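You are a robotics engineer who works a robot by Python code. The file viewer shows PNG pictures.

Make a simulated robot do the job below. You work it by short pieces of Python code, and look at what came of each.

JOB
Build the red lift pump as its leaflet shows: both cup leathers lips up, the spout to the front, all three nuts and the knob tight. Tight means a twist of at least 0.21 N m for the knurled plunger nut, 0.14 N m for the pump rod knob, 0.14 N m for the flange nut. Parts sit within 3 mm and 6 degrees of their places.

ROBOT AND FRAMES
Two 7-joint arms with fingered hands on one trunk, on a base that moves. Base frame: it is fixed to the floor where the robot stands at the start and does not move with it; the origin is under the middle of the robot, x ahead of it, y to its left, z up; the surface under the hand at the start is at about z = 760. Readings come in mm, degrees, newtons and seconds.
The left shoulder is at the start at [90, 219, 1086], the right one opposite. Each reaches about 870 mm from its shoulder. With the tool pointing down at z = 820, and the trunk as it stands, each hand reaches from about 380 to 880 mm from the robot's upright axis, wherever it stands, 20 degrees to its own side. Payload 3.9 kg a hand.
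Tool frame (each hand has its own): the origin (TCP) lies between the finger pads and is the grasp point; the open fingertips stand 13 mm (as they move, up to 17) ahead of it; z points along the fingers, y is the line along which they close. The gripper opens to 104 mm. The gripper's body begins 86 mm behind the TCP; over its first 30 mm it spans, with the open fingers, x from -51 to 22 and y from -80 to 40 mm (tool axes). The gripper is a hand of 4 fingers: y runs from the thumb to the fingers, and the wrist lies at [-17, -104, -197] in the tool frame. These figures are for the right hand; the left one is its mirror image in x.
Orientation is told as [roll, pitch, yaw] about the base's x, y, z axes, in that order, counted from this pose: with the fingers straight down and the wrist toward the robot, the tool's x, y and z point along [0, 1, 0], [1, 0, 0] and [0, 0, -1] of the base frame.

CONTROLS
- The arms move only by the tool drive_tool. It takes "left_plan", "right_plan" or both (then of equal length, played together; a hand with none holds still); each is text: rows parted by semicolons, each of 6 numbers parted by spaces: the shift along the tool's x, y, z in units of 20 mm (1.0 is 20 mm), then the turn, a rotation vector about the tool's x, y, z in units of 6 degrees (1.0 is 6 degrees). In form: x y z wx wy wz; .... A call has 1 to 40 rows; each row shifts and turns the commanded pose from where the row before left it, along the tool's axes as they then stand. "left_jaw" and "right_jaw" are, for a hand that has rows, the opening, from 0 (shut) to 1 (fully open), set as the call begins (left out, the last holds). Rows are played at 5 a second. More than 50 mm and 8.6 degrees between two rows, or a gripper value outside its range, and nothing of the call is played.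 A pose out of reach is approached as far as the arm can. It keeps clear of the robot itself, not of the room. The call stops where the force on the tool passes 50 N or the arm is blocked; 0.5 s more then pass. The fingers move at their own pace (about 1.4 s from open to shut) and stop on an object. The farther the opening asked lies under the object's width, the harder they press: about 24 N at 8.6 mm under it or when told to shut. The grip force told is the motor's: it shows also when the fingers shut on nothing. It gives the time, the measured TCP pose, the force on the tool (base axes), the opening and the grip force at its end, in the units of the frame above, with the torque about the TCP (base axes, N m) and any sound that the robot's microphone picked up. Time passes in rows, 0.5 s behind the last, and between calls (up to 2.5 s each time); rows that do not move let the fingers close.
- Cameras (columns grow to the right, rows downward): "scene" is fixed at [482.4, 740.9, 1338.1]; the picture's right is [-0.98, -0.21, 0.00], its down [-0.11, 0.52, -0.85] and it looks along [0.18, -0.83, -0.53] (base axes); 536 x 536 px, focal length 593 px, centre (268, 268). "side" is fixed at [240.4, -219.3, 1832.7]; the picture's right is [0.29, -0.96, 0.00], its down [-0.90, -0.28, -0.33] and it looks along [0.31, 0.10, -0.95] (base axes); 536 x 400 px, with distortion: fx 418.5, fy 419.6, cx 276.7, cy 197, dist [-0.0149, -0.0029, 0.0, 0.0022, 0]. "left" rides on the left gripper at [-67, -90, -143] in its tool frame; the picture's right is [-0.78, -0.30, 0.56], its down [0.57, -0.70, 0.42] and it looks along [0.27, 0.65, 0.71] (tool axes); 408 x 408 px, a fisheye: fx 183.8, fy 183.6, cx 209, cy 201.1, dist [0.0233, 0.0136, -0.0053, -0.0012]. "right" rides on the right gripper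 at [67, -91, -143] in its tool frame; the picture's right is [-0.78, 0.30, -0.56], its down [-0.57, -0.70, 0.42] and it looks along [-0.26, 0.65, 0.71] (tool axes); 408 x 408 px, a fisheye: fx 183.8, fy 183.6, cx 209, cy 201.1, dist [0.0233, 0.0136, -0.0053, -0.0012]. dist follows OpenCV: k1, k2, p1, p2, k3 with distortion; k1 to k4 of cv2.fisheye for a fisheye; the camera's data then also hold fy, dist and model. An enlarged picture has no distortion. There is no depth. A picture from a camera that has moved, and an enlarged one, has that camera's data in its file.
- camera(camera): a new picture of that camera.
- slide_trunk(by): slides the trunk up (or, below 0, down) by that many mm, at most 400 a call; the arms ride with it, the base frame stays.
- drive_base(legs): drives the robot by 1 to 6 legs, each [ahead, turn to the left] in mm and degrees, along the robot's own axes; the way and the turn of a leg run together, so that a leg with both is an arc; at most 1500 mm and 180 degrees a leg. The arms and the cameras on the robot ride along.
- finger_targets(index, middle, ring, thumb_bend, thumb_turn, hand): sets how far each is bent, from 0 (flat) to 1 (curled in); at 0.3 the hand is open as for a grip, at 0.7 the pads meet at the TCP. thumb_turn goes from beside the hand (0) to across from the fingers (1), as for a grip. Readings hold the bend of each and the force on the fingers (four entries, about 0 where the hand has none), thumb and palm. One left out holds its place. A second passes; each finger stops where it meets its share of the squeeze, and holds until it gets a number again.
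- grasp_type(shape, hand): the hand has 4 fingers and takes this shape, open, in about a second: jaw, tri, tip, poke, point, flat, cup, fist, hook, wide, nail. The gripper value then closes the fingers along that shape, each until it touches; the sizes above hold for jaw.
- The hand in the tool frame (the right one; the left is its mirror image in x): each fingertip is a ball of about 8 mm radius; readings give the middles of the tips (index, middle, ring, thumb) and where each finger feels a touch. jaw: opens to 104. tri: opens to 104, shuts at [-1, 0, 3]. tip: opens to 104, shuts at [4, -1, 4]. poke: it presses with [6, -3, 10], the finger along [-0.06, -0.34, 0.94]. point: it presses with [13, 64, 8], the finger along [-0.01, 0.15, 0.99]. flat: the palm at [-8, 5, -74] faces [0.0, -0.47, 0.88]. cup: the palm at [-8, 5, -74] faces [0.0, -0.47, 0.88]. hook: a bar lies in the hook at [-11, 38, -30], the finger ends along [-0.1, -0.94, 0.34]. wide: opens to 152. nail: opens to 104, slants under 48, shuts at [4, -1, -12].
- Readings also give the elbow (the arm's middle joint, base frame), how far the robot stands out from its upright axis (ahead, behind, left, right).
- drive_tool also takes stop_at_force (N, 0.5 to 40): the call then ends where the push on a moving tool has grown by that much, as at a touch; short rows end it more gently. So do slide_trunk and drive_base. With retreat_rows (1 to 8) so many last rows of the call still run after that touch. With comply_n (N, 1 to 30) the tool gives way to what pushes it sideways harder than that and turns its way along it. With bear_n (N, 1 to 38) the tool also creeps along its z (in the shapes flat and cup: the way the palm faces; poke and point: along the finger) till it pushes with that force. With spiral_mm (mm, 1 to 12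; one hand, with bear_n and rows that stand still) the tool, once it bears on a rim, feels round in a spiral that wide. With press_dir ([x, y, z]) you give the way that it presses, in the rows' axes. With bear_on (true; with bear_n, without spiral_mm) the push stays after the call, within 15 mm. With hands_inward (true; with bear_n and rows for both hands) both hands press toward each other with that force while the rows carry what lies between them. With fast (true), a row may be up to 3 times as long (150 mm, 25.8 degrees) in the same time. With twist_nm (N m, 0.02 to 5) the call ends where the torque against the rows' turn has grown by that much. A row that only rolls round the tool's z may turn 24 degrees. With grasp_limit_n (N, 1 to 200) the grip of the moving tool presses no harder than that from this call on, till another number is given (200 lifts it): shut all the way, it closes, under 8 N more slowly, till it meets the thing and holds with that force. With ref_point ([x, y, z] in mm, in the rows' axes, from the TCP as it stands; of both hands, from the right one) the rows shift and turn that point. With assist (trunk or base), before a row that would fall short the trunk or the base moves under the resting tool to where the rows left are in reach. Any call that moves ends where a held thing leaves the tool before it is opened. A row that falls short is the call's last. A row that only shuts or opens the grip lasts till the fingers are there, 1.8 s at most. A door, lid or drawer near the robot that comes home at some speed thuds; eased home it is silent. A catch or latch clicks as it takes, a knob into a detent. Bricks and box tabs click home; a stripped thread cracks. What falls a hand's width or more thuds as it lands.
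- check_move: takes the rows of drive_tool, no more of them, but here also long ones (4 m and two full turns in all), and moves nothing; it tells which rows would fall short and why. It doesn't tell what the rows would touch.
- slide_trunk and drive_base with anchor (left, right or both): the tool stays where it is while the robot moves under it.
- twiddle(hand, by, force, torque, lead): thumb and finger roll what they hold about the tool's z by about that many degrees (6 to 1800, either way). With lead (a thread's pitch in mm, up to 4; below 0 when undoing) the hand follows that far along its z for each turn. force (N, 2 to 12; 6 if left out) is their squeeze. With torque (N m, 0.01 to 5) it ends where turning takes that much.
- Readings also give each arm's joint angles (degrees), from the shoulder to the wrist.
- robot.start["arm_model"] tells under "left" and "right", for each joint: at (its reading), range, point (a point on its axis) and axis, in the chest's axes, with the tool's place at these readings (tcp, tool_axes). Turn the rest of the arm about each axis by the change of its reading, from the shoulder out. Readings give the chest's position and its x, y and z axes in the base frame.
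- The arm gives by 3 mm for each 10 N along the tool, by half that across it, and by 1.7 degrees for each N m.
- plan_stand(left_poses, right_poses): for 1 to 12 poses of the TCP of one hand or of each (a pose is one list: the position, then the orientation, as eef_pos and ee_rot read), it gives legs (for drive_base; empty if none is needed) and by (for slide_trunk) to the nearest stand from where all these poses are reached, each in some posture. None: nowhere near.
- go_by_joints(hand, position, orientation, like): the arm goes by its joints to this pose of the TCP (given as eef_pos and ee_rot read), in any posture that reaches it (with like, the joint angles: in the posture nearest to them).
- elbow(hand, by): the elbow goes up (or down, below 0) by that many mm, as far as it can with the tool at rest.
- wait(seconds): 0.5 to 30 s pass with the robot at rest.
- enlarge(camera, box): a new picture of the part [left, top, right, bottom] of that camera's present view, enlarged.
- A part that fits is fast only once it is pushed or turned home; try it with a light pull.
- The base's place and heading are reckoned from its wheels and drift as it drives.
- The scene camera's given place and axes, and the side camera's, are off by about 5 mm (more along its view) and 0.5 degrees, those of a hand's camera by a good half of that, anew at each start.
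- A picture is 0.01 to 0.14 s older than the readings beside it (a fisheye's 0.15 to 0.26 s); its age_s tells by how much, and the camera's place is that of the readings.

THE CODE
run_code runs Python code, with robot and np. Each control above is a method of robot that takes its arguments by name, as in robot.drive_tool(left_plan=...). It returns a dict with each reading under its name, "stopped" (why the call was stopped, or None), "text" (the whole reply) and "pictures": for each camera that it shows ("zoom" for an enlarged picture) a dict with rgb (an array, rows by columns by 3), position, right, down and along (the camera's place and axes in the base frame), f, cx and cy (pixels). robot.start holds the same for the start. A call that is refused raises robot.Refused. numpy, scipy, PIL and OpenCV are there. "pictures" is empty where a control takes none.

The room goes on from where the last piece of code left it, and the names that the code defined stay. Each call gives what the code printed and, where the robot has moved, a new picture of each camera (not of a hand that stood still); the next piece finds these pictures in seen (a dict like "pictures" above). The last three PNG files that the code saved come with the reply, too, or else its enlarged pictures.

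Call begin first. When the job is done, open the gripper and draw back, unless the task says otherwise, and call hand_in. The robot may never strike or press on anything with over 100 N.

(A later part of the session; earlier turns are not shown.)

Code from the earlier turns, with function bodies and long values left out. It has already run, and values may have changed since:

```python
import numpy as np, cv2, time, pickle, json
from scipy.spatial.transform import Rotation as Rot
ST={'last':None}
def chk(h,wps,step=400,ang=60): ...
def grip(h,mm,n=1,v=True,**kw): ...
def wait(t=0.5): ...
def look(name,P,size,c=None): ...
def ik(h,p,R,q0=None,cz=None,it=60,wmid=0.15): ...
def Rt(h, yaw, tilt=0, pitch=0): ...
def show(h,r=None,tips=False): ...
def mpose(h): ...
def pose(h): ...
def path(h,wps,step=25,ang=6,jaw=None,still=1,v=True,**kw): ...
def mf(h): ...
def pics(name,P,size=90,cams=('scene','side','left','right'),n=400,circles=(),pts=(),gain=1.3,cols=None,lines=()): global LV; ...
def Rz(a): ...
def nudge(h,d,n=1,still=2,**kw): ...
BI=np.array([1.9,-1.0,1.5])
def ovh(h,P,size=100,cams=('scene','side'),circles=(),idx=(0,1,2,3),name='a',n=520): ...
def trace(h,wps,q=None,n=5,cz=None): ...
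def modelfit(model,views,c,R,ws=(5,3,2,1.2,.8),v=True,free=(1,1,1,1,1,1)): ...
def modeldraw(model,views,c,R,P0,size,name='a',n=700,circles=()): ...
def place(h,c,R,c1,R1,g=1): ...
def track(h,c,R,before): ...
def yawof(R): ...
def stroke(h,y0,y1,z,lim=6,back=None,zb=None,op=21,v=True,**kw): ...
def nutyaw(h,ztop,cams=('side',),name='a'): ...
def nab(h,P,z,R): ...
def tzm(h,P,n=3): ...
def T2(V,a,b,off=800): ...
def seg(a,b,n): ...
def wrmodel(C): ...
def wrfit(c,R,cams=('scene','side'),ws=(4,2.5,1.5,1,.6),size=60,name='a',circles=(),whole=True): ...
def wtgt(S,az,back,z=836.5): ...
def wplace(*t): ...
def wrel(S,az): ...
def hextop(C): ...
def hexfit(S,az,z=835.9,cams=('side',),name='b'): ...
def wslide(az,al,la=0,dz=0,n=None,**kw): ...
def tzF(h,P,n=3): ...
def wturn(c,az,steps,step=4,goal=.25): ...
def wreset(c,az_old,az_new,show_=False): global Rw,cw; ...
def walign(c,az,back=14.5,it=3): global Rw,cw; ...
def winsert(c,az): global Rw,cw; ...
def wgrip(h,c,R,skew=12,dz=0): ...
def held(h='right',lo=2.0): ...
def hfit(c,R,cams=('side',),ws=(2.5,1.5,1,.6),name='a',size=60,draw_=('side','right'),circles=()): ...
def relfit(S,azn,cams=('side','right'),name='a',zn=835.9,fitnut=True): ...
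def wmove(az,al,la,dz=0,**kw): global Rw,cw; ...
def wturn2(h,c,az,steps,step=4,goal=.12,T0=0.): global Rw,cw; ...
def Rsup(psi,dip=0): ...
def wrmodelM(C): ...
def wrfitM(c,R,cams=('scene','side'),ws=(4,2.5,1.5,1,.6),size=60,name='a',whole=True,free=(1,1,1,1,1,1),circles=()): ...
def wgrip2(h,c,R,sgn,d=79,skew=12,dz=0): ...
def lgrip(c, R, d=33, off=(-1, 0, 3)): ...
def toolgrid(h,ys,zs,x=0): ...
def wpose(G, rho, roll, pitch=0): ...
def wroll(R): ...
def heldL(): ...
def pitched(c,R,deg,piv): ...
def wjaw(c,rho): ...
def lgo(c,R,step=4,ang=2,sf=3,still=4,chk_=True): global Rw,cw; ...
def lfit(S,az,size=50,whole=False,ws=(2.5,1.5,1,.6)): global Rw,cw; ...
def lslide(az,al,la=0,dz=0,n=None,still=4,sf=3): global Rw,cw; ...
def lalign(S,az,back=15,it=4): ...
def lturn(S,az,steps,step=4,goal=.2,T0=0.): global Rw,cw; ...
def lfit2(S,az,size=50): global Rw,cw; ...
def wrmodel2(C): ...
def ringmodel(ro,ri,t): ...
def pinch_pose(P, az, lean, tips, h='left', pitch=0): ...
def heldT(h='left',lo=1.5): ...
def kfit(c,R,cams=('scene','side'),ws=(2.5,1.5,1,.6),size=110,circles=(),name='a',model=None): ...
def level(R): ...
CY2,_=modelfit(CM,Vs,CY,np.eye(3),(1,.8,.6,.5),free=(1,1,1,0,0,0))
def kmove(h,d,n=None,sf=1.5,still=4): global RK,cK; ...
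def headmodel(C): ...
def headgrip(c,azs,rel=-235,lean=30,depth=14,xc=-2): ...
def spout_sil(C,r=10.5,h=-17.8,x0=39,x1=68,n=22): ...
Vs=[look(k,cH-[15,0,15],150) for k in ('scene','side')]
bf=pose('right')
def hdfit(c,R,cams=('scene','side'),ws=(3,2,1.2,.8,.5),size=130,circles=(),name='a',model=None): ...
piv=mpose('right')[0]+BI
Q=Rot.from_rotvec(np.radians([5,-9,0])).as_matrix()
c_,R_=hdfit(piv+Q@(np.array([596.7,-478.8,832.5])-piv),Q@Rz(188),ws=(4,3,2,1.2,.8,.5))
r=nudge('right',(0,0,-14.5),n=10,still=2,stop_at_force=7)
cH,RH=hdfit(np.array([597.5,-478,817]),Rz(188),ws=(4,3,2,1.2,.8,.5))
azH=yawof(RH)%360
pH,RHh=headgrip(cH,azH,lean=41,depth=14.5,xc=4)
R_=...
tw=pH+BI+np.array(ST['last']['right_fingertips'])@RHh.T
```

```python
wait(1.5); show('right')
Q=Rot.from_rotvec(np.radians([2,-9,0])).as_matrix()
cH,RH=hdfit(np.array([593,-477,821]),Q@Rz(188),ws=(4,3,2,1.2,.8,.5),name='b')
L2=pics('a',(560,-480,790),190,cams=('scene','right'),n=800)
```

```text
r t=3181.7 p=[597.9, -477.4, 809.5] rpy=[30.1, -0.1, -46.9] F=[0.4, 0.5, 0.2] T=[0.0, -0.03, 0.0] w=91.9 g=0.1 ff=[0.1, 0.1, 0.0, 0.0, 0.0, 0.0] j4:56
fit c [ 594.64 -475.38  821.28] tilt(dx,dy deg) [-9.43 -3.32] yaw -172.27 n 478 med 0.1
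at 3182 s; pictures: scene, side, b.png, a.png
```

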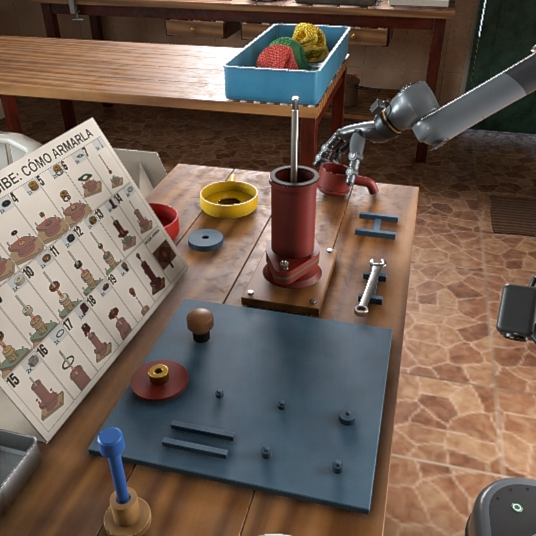

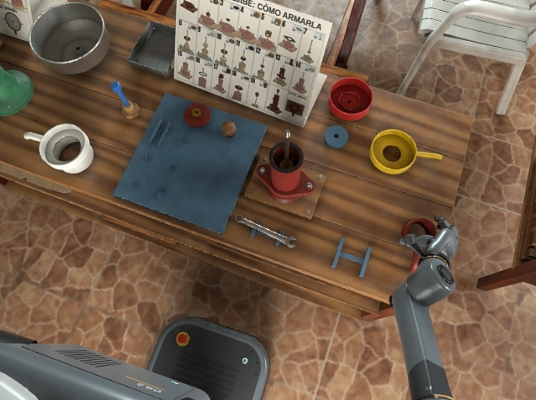

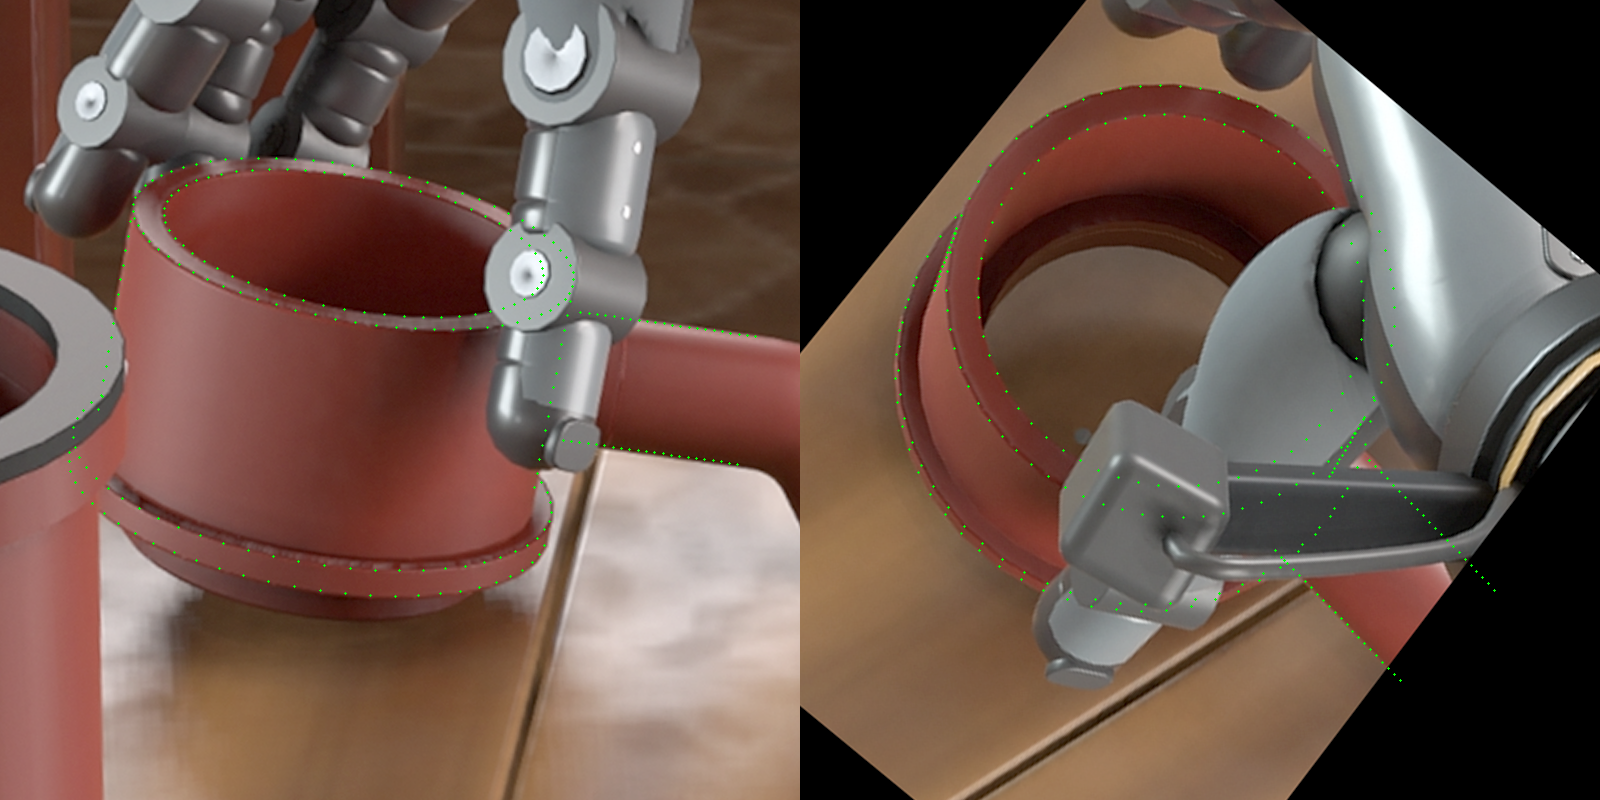

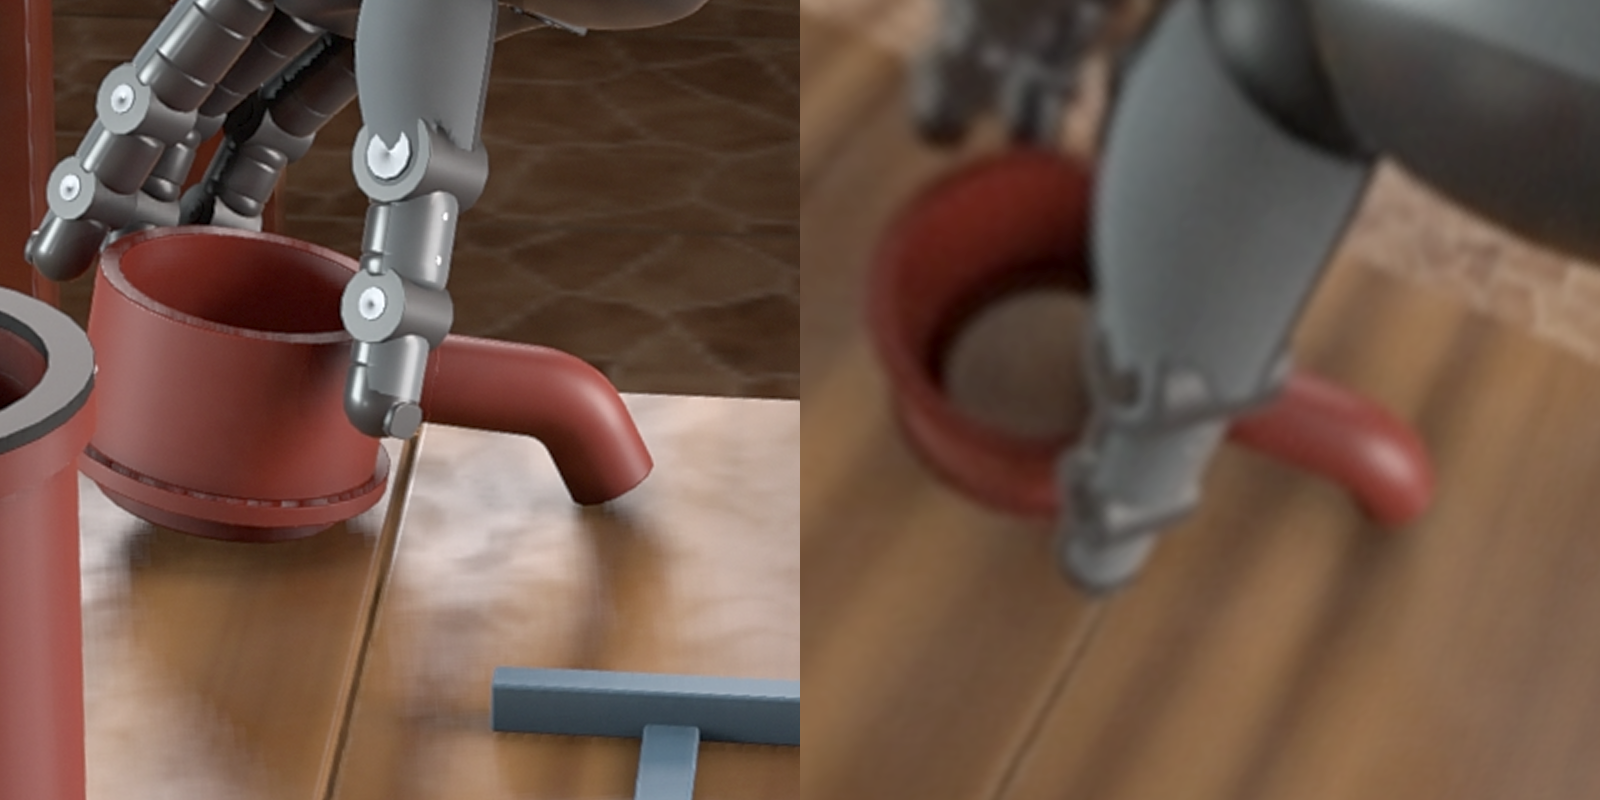

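```python
def headgrip2(c,R,rel=-233,lean=40,depth=15,xc=10):
    A=R@Rt('right',rel,lean); return np.array(c,float)-R[:,2]*depth-BI-A@[xc,0,3],A
pH,RHh=headgrip2(cH,RH)
tl=(pH+BI+np.array(ST['last']['right_fingertips'])@RHh.T-cH)@RH; print(tl.round(1),np.linalg.norm(tl[:,:2],axis=1).round(1),(pH+BI+np.array(ST['last']['right_fingertips'])@RHh.T)[:,2])
w_=[(pH,RHh)]; t_=chk('right',w_); assert 'every row' in t_,t_
trace('right',w_)
r=path('right',w_,step=3,ang=2,still=3,stop_at_force=2); print(ST['last']['right_joint angles'])
ovh('right',cH-[0,0,10],130,cams=('scene','side','right'),circles=[(cH,36,RH[:,2])],n=600)
```

```text
[[-33.5  41.8 -15.2]
 [-19.4  51.5 -29.4]
 [ -3.9  64.  -41.3]
 [ 39.1 -37.9 -20.9]] [53.6 55.  64.1 54.5] [810.59 793.86 779.07 795.37]
[ 589. -480.  799.] [array([ -6.,  48., -10.,  84.,  36., -12.,  72.]), np.float64(0.0), np.float64(60.0), array([  72., -433., 1015.])]
r t=3184.4 p=[590.6, -481.2, 799.8] rpy=[49.3, -4.2, -45.5] F=[-0.4, 0.4, 0.0] T=[0.01, 0.01, -0.02] w=91.9 g=0.0 ff=[0.1, 0.0, 0.1, 0.0, 0.0, 0.0] j7:57
[-4.3, 53.4, -19.5, 77.2, 0.2, -1.9, 115.1]
at 3184 s; pictures: scene, right, side, a.png
```

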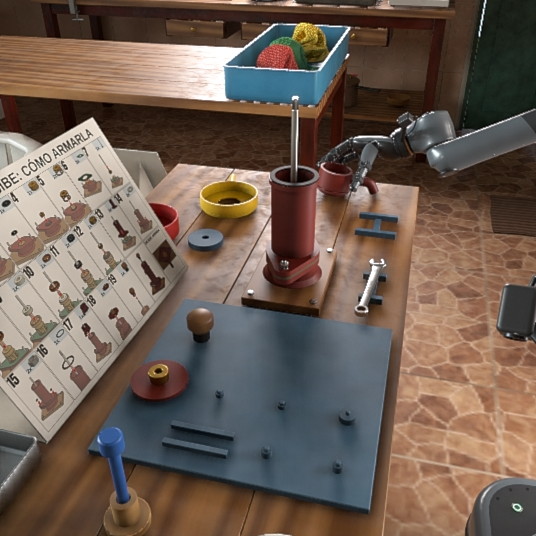

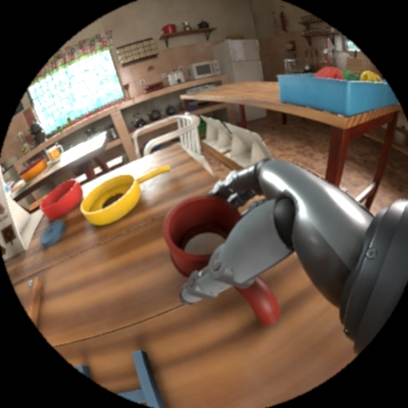

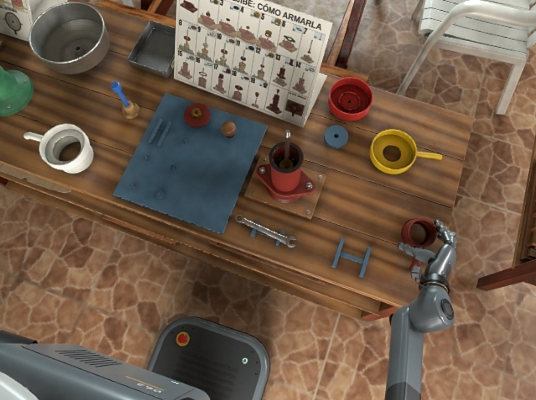

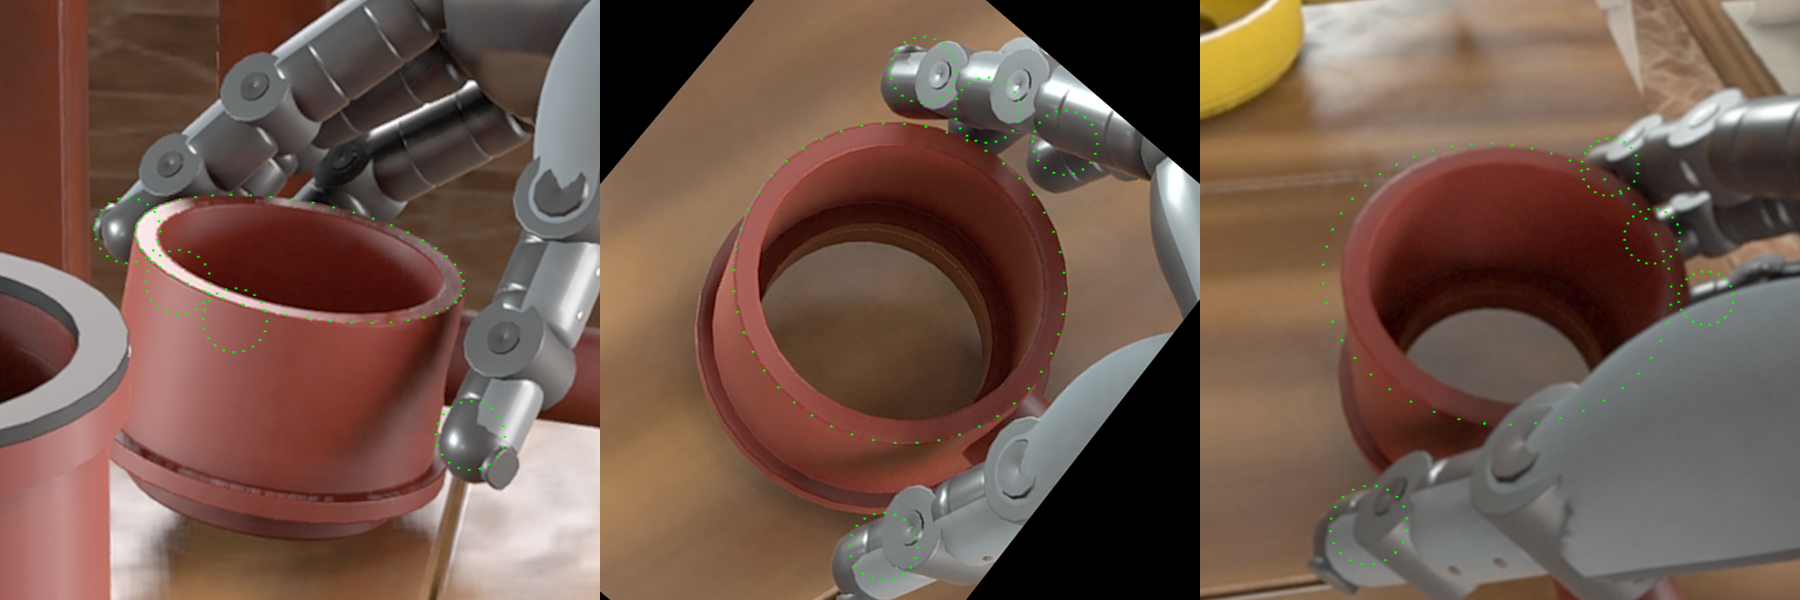

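```python
nudge('right',(0,0,3),still=1)
grip('right',78,n=1,v=False); grip('right',0,n=6,grasp_limit_n=28); print(ST['last']['right_touch'])
cH,RH=hdfit(cH,RH)
bf=pose('right'); r=nudge('right',(0,0,22),n=8,still=3); show('right',tips=True); print(ST['last']['right_touch'],mf('right'))
c_,R_=track('right',cH,RH,bf)
Q=Rot.from_rotvec(np.radians([2,-2,0])).as_matrix()
cH,RH=hdfit(c_-[0,0,1.5],Q@R_,ws=(5,4,3,2,1.2,.8,.5))
```

```text
r t=3188.2 p=[590.1, -480.0, 802.4] rpy=[49.3, -4.1, -45.5] F=[-1.2, 0.8, -0.7] T=[0.1, 0.06, 0.02] w=63.1 g=24.3 ff=[12.8, 7.1, 0.2, 0.0, 21.1, 0.1] j7:56
   tips=[[10.8, 42.2, 3.7], [-10.3, 40.1, 4.5], [-32.8, 34.8, -0.5], [-0.8, -39.3, 2.5]] bend=[0.43, 0.45, 0.49, 0.47, 1.0]
[[11.4, 36.5, 5.4], [-10.3, 34.8, 6.1], None, [1.3, -34.0, 4.5]]
fit c [ 594.2  -471.67  821.06] tilt(dx,dy deg) [-10.09   0.31] yaw -171.08 n 489 med 0.09
r t=3191.3 p=[589.7, -480.1, 823.5] rpy=[49.2, -4.4, -45.4] F=[-0.8, 0.1, -5.4] T=[-0.03, -0.05, -0.04] w=62.3 g=24.0 ff=[14.5, 5.9, 0.1, 0.1, 20.7, 0.0] j7:55
   tips=[[10.8, 42.2, 3.7], [-11.3, 38.9, 3.9], [-32.8, 34.8, -0.5], [0.4, -39.6, 3.6]] bend=[0.43, 0.46, 0.49, 0.48, 0.99]
[[10.7, 37.4, 2.9], [-8.9, 34.6, 5.4], None, [1.8, -34.1, 4.2]] [-0.06, -0.31, -5.0]
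fit c [ 594.66 -472.87  843.35] tilt(dx,dy deg) [-14.61  -5.65] yaw -171.98 n 484 med 0.09
at 3191 s; pictures: scene, right, side, a.png
```

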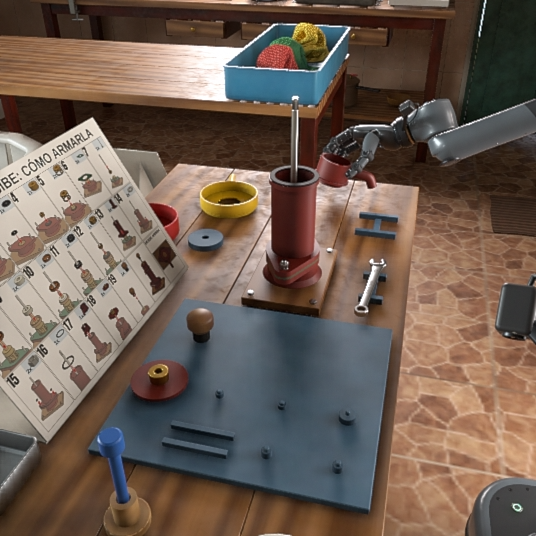

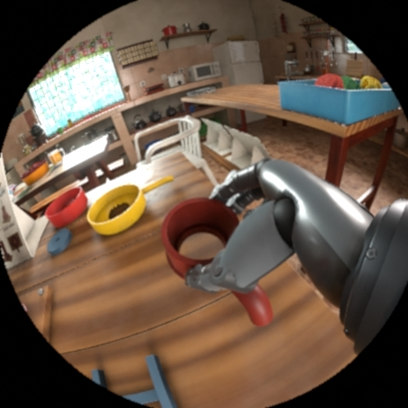

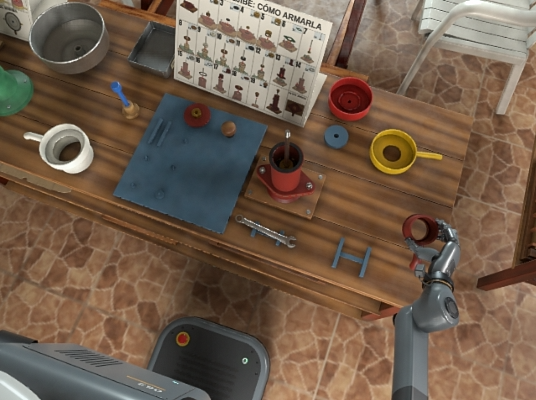

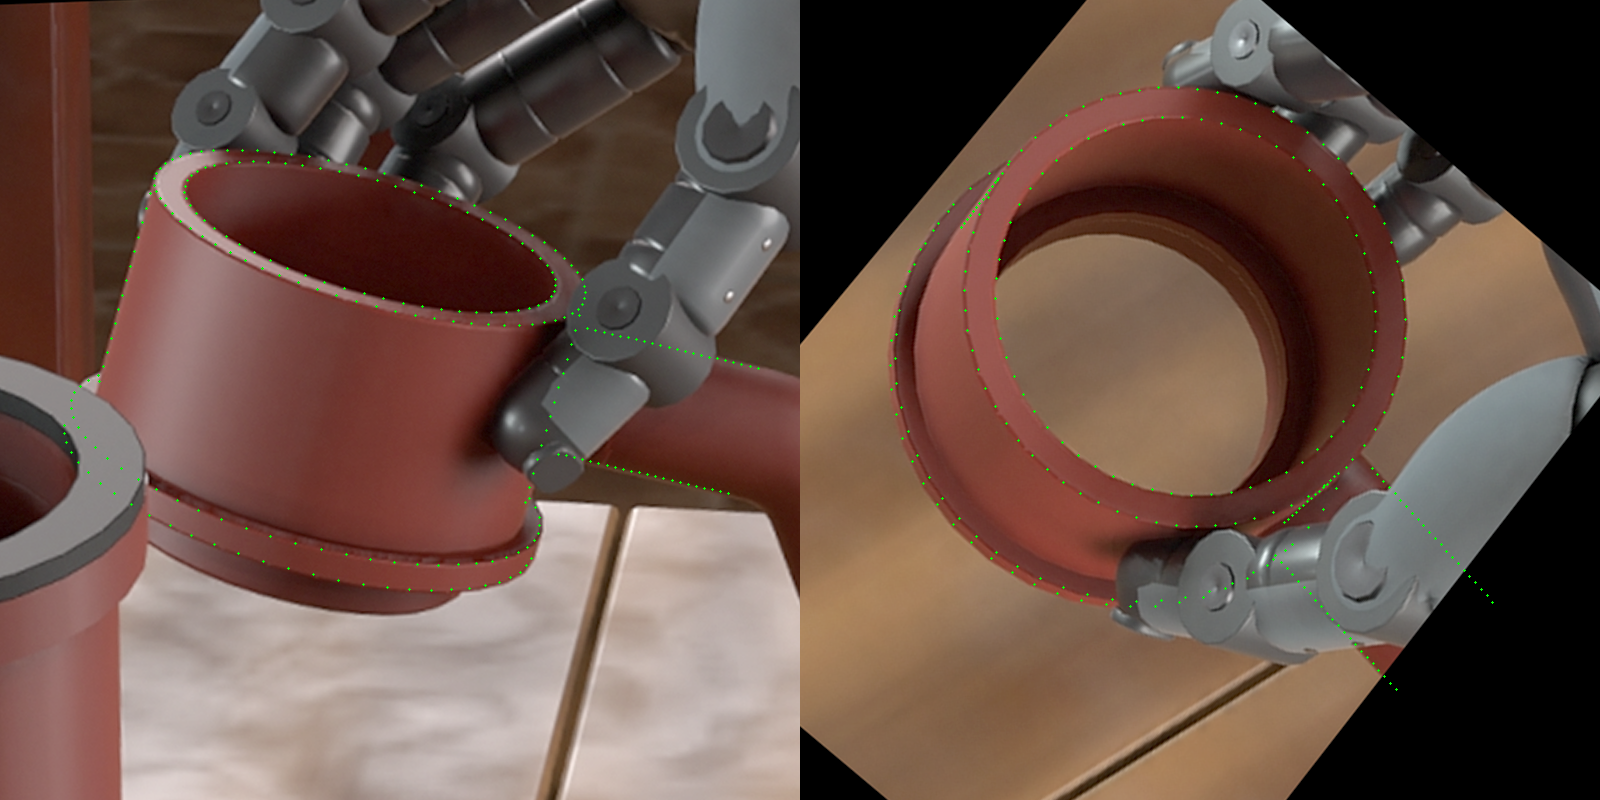

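```python
def hmove(c,R,step=4,ang=1.5,sf=4,still=3):
    global cH,RH
    bf=pose('right'); w_=[place('right',cH,RH,c,R)]; t_=chk('right',w_); assert 'every row' in t_,t_
    r=path('right',w_,step=step,ang=ang,still=still,stop_at_force=sf,v=False); cH,RH=track('right',cH,RH,bf); assert heldT('right',4); return r
hmove(cH+[0,0,2],Rz(186)); cH,RH=hdfit(cH,RH); show('right')
wait(3); cH,RH=hdfit(cH,RH); show('right'); print(ST['last']['right_joint angles'])
p,R=pose('right'); print('axis in tool',(R.T@(cH-p-BI)).round(1),(R.T@RH[:,2]).round(2))
```

```text
fit c [ 592.8  -473.3   846.01] tilt(dx,dy deg) [-2.64 -2.34] yaw -173.24 n 471 med 0.09
r t=3194.5 p=[583.7, -480.1, 829.1] rpy=[35.0, 2.2, -47.4] F=[0.1, 0.1, -4.7] T=[-0.03, -0.09, 0.0] w=60.9 g=24.4 ff=[14.8, 5.9, 0.0, 0.1, 19.9, 0.0] j7:51
fit c [ 592.72 -473.45  845.99] tilt(dx,dy deg) [-3.11 -3.07] yaw -173.43 n 469 med 0.08
r t=3197.5 p=[583.7, -480.1, 829.1] rpy=[35.0, 2.2, -47.4] F=[0.4, 0.2, -5.3] T=[0.01, -0.08, -0.03] w=61.1 g=23.8 ff=[14.5, 6.4, 0.0, 0.0, 20.1, 0.0] j7:51
[5.9, 77.7, -40.7, 91.4, 18.1, -19.3, 120.9]
axis in tool [17.5 -2.7 -6.6] [ 0.51 -0.03 -0.86]
at 3198 s; pictures: scene, right, side, a.png
```

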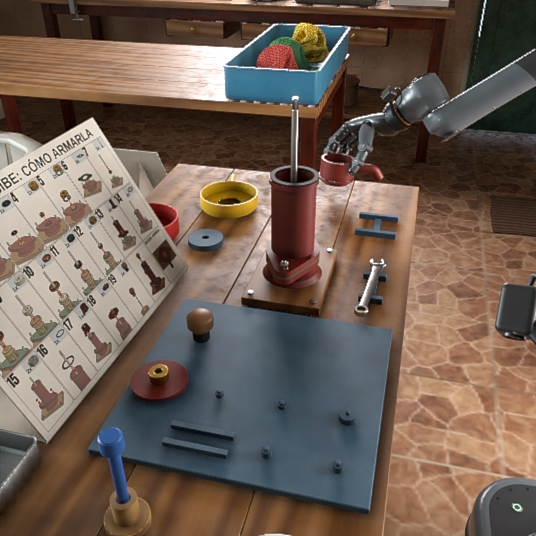

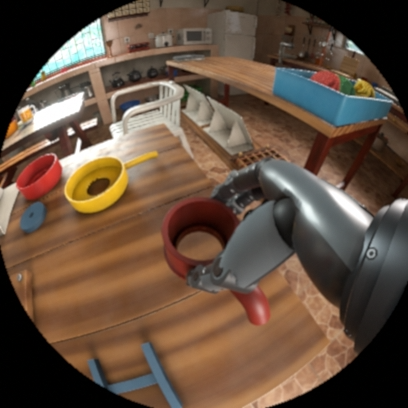

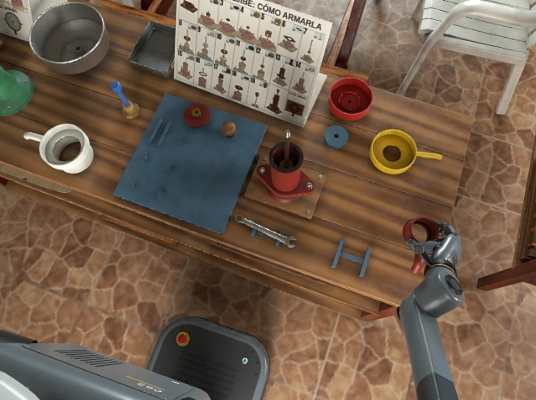

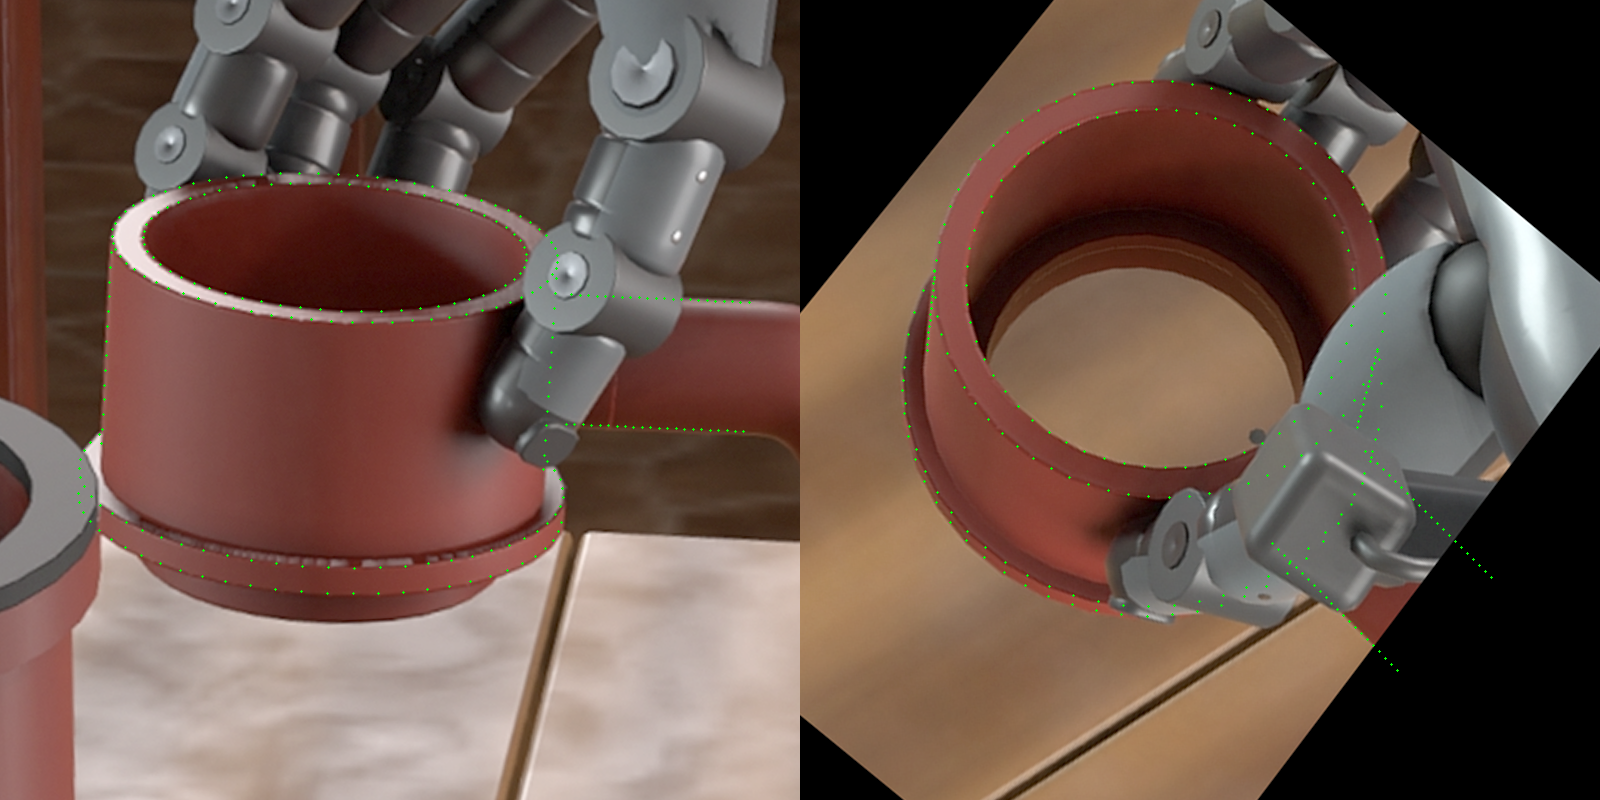

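```python
hmove(np.array([600,-440,838.]),Rz(180),step=8,ang=2,still=0)
hmove(np.array([610,-360,838.]),Rz(165),step=10,ang=2.5,still=0)
hmove(np.array([612,-305,830.]),Rz(155),step=8,ang=2.5); show('right')
cH,RH=hdfit(cH,RH,ws=(5,4,3,2,1.2,.8,.5)); print(ST['last']['right_joint angles'])
```

```text
r t=3206.4 p=[600.9, -307.0, 812.9] rpy=[30.1, 1.9, -79.0] F=[0.5, 0.4, -4.8] T=[-0.05, -0.05, 0.01] w=60.5 g=24.0 ff=[14.5, 5.4, 0.0, 0.1, 19.4, 0.1] j7:29
fit c [ 610.87 -305.89  830.39] tilt(dx,dy deg) [-3.86 -1.53] yaw 153.97 n 415 med 0.08
[19.5, 48.7, -47.8, 99.9, 2.1, -80.1, 142.9]
at 3206 s; pictures: scene, right, side, a.png
```

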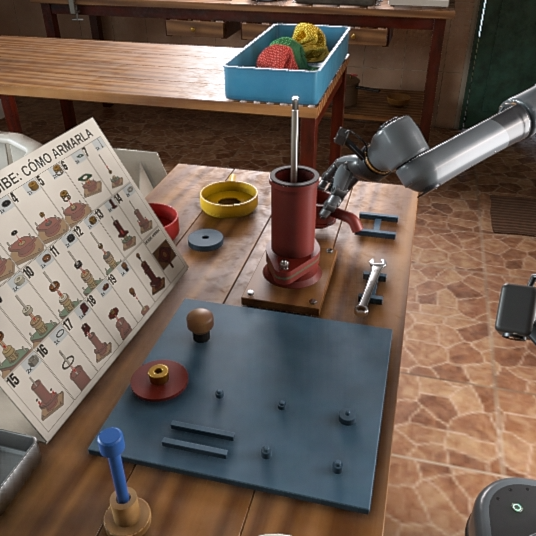

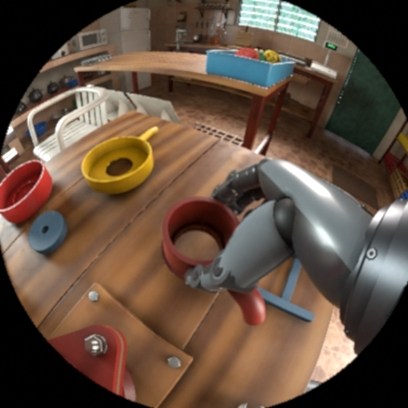

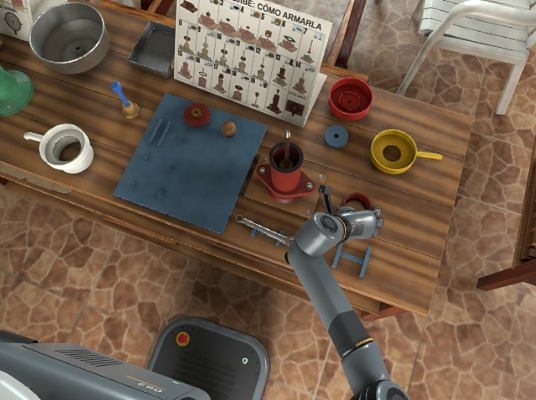

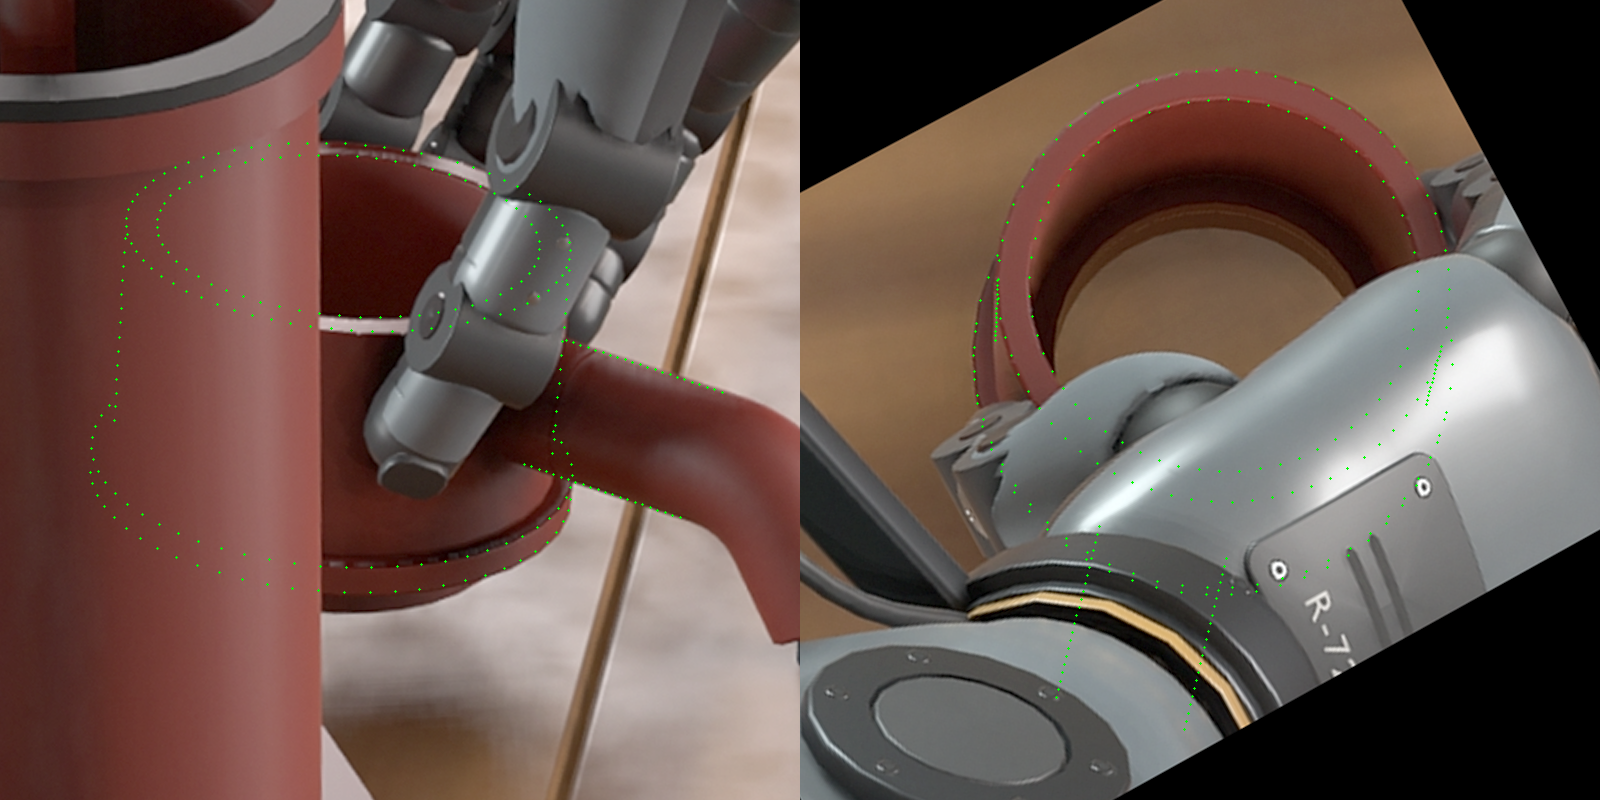

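```python
hmove(np.array([612,-305,823.]),Rot.from_rotvec(np.radians([0,1.2,0])).as_matrix()@Rz(154),step=3)
r=nudge('right',(0,0,-10),n=10,still=2,stop_at_force=7.5); wait(.5); show('right'); print(mf('right'))
grip('right',74,n=3,v=False); grip('right',92,n=2)
p,R=pose('right')
r=path('right',[(p+[0,0,55],R)],step=6,still=1,stop_at_force=2.5); assert not r['stopped']
w_=[(p+[10,-40,80],Rt('right',-45,33)),(p+[15,-30,80],Rt('right',5,33))]
t_=chk('right',w_); assert 'every row' in t_,t_
path('right',w_,step=15,still=2); print(ST['last']['right_joint angles'])
cH,RH=hdfit(np.array([612,-305,817.]),Rz(154),ws=(5,4,3,2,1.2,.8,.5))
```

```text
>> stopped in row 12 (right hand): the force on the tool changed by as much as was asked; the commanded pose now lies on the row's line, as far along as the tool got
r t=3212.1 p=[598.9, -307.4, 800.7] rpy=[25.2, 1.5, -79.6] F=[0.4, 0.4, -0.6] T=[0.01, -0.07, -0.04] w=60.2 g=24.2 ff=[14.1, 6.0, 0.0, 0.1, 19.5, 0.0] j6:32
[0.02, 0.17, -1.23]
r t=3215.7 p=[599.3, -307.5, 799.3] rpy=[25.0, 1.6, -79.5] F=[-0.4, -0.2, 0.0] T=[0.01, -0.02, 0.03] w=91.6 g=0.0 ff=[0.0, 0.1, 0.0, 0.0, 0.0, 0.0] j6:32
   tips=[[11.7, 54.1, 4.5], [-10.7, 53.7, 3.6], [-34.8, 53.7, 0.0], [-0.4, -55.0, 2.8]] bend=[0.34, 0.35, 0.35, 0.35, 0.98]
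r t=3218.3 p=[598.8, -307.4, 855.5] rpy=[25.0, 1.6, -79.5] F=[-0.4, -0.6, 0.2] T=[-0.01, 0.03, 0.01] w=91.6 g=0.1 ff=[0.1, 0.1, 0.0, 0.0, 0.1, 0.0] j6:26
r t=3221.9 p=[613.0, -337.5, 880.6] rpy=[32.8, -0.3, 4.9] F=[-0.8, -0.1, 0.3] T=[-0.01, 0.05, 0.01] w=91.7 g=0.0 ff=[0.1, 0.0, 0.1, 0.0, 0.1, 0.0] j5:44
[40.1, 78.2, -56.8, 87.9, 119.8, -30.1, 0.0]
fit c [ 610.83 -305.28  816.81] tilt(dx,dy deg) [-0.02 -0.12] yaw 154.77 n 445 med 0.08
at 3222 s; pictures: scene, right, side, a.png
```

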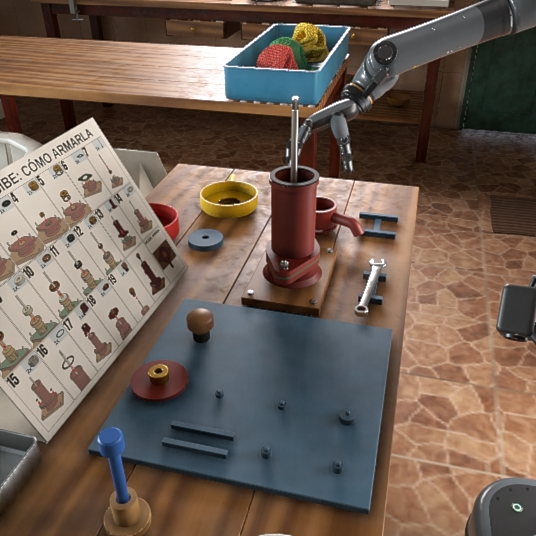

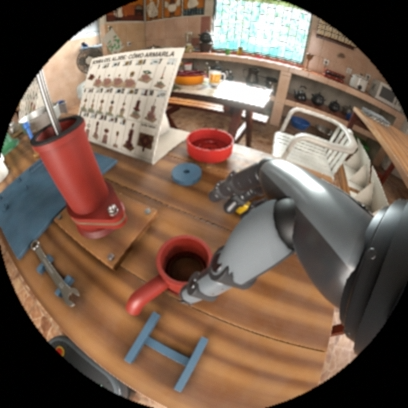

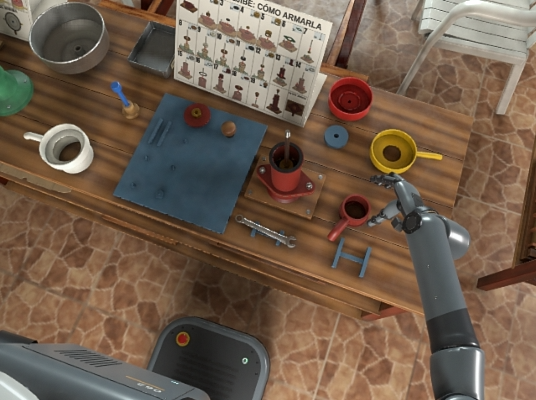

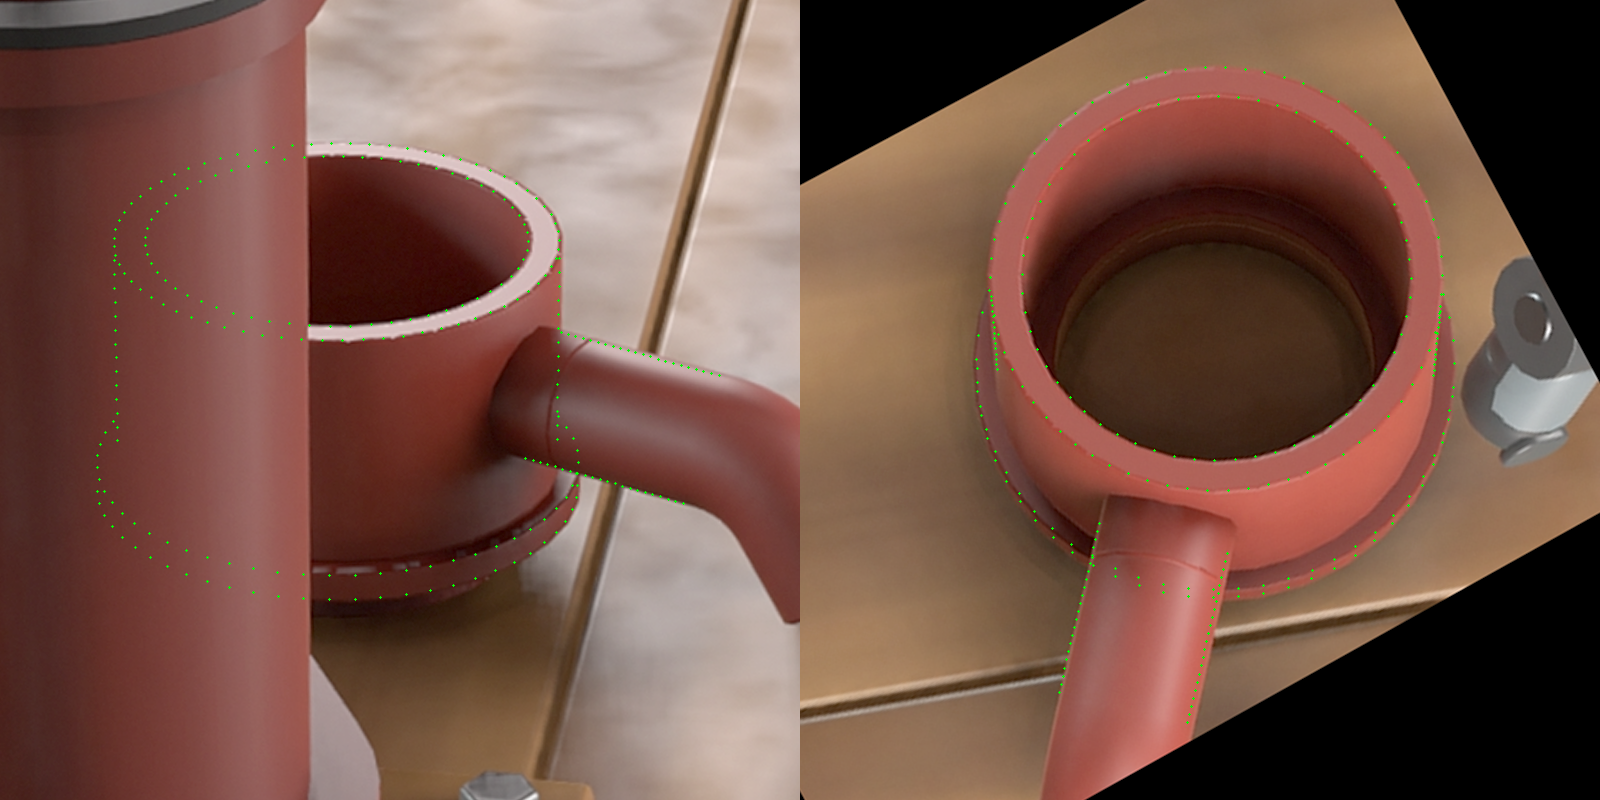

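```python
pH,RHh=headgrip2(cH,level(RH),rel=-149,lean=32,depth=17,xc=-2)
tl=(pH+BI+np.array(ST['last']['right_fingertips'])@RHh.T-cH)@RH; print(tl.round(1),np.linalg.norm(tl[:,:2],axis=1).round(1))
w_=[(pH+[0,0,45],RHh),(pH,RHh)]
fut=[headgrip2(np.array(c,float),Rz(a),rel=-149,lean=32,depth=17,xc=-2) for c,a in (((612,-300,1000),160),((620,-260,1150),170),((*CY2[:2],1150),177.7),((*CY2[:2],1005),177.7))]
print(chk('right',w_+fut)); trace('right',w_+fut)
r=path('right',w_[:1],step=8,still=1,stop_at_force=2.5); assert not r['stopped']
r=path('right',w_[1:],step=4,still=3,stop_at_force=2); assert not r['stopped']
ovh('right',cH-[0,0,10],130,cams=('scene','side','right'),circles=[(cH,36,RH[:,2])],n=600)
```

```text
[[-40.  -38.5 -11.1]
 [-49.7 -21.6 -22.1]
 [-61.2  -2.4 -31.8]
 [ 47.8  27.3 -16. ]] [55.5 54.2 61.2 55. ]
every row is in reach
right fingertips at the last pose, as now bent (base frame): [[668.0, -74.0, 992.0], [676.0, -92.0, 980.0], [687.0, -110.0, 971.0], [577.0, -136.0, 987.0]]
[ 609. -304.  847.] [array([ 16.,  54., -20.,  90.,  82., -47.,  11.]), np.float64(0.0), np.float64(54.0), array([ 168., -447., 1055.])]
[ 609. -304.  802.] [array([ 15.,  45., -15.,  83.,  77., -50.,   3.]), np.float64(0.0), np.float64(61.0), array([ 170., -416., 1020.])]
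[ 610. -299.  985.] [array([ 21.,  60., -10.,  98.,  87., -63.,  16.]), np.float64(0.0), np.float64(46.0), array([ 182., -463., 1090.])]
[ 618. -259. 1135.] [array([ 44.,  67., -17.,  94., 101., -75.,  17.]), np.float64(0.0), np.float64(40.0), array([ 237., -463., 1170.])]
[ 626. -111. 1135.] [array([ 57.,  57., -32.,  96.,  96., -69.,  25.]), np.float64(0.0), np.float64(46.0), array([ 296., -417., 1175.])]
[ 626. -111.  990.] [array([ 43.,  51., -34.,  95.,  87., -60.,  17.]), np.float64(0.0), np.float64(49.0), array([ 273., -411., 1106.])]
r t=3224.4 p=[608.8, -304.3, 846.7] rpy=[32.2, 0.1, 5.9] F=[0.1, 0.3, -0.3] T=[-0.01, -0.01, 0.0] w=91.7 g=0.1 ff=[0.0, 0.0, 0.0, 0.0, 0.0, 0.1] j5:51
r t=3227.6 p=[609.6, -304.7, 800.9] rpy=[31.8, 0.1, 5.8] F=[-1.0, -0.1, -0.2] T=[0.01, 0.04, -0.01] w=91.7 g=0.1 ff=[0.0, 0.0, 0.0, 0.1, 0.0, 0.1] j5:50
at 3228 s; pictures: scene, right, side, a.png
```

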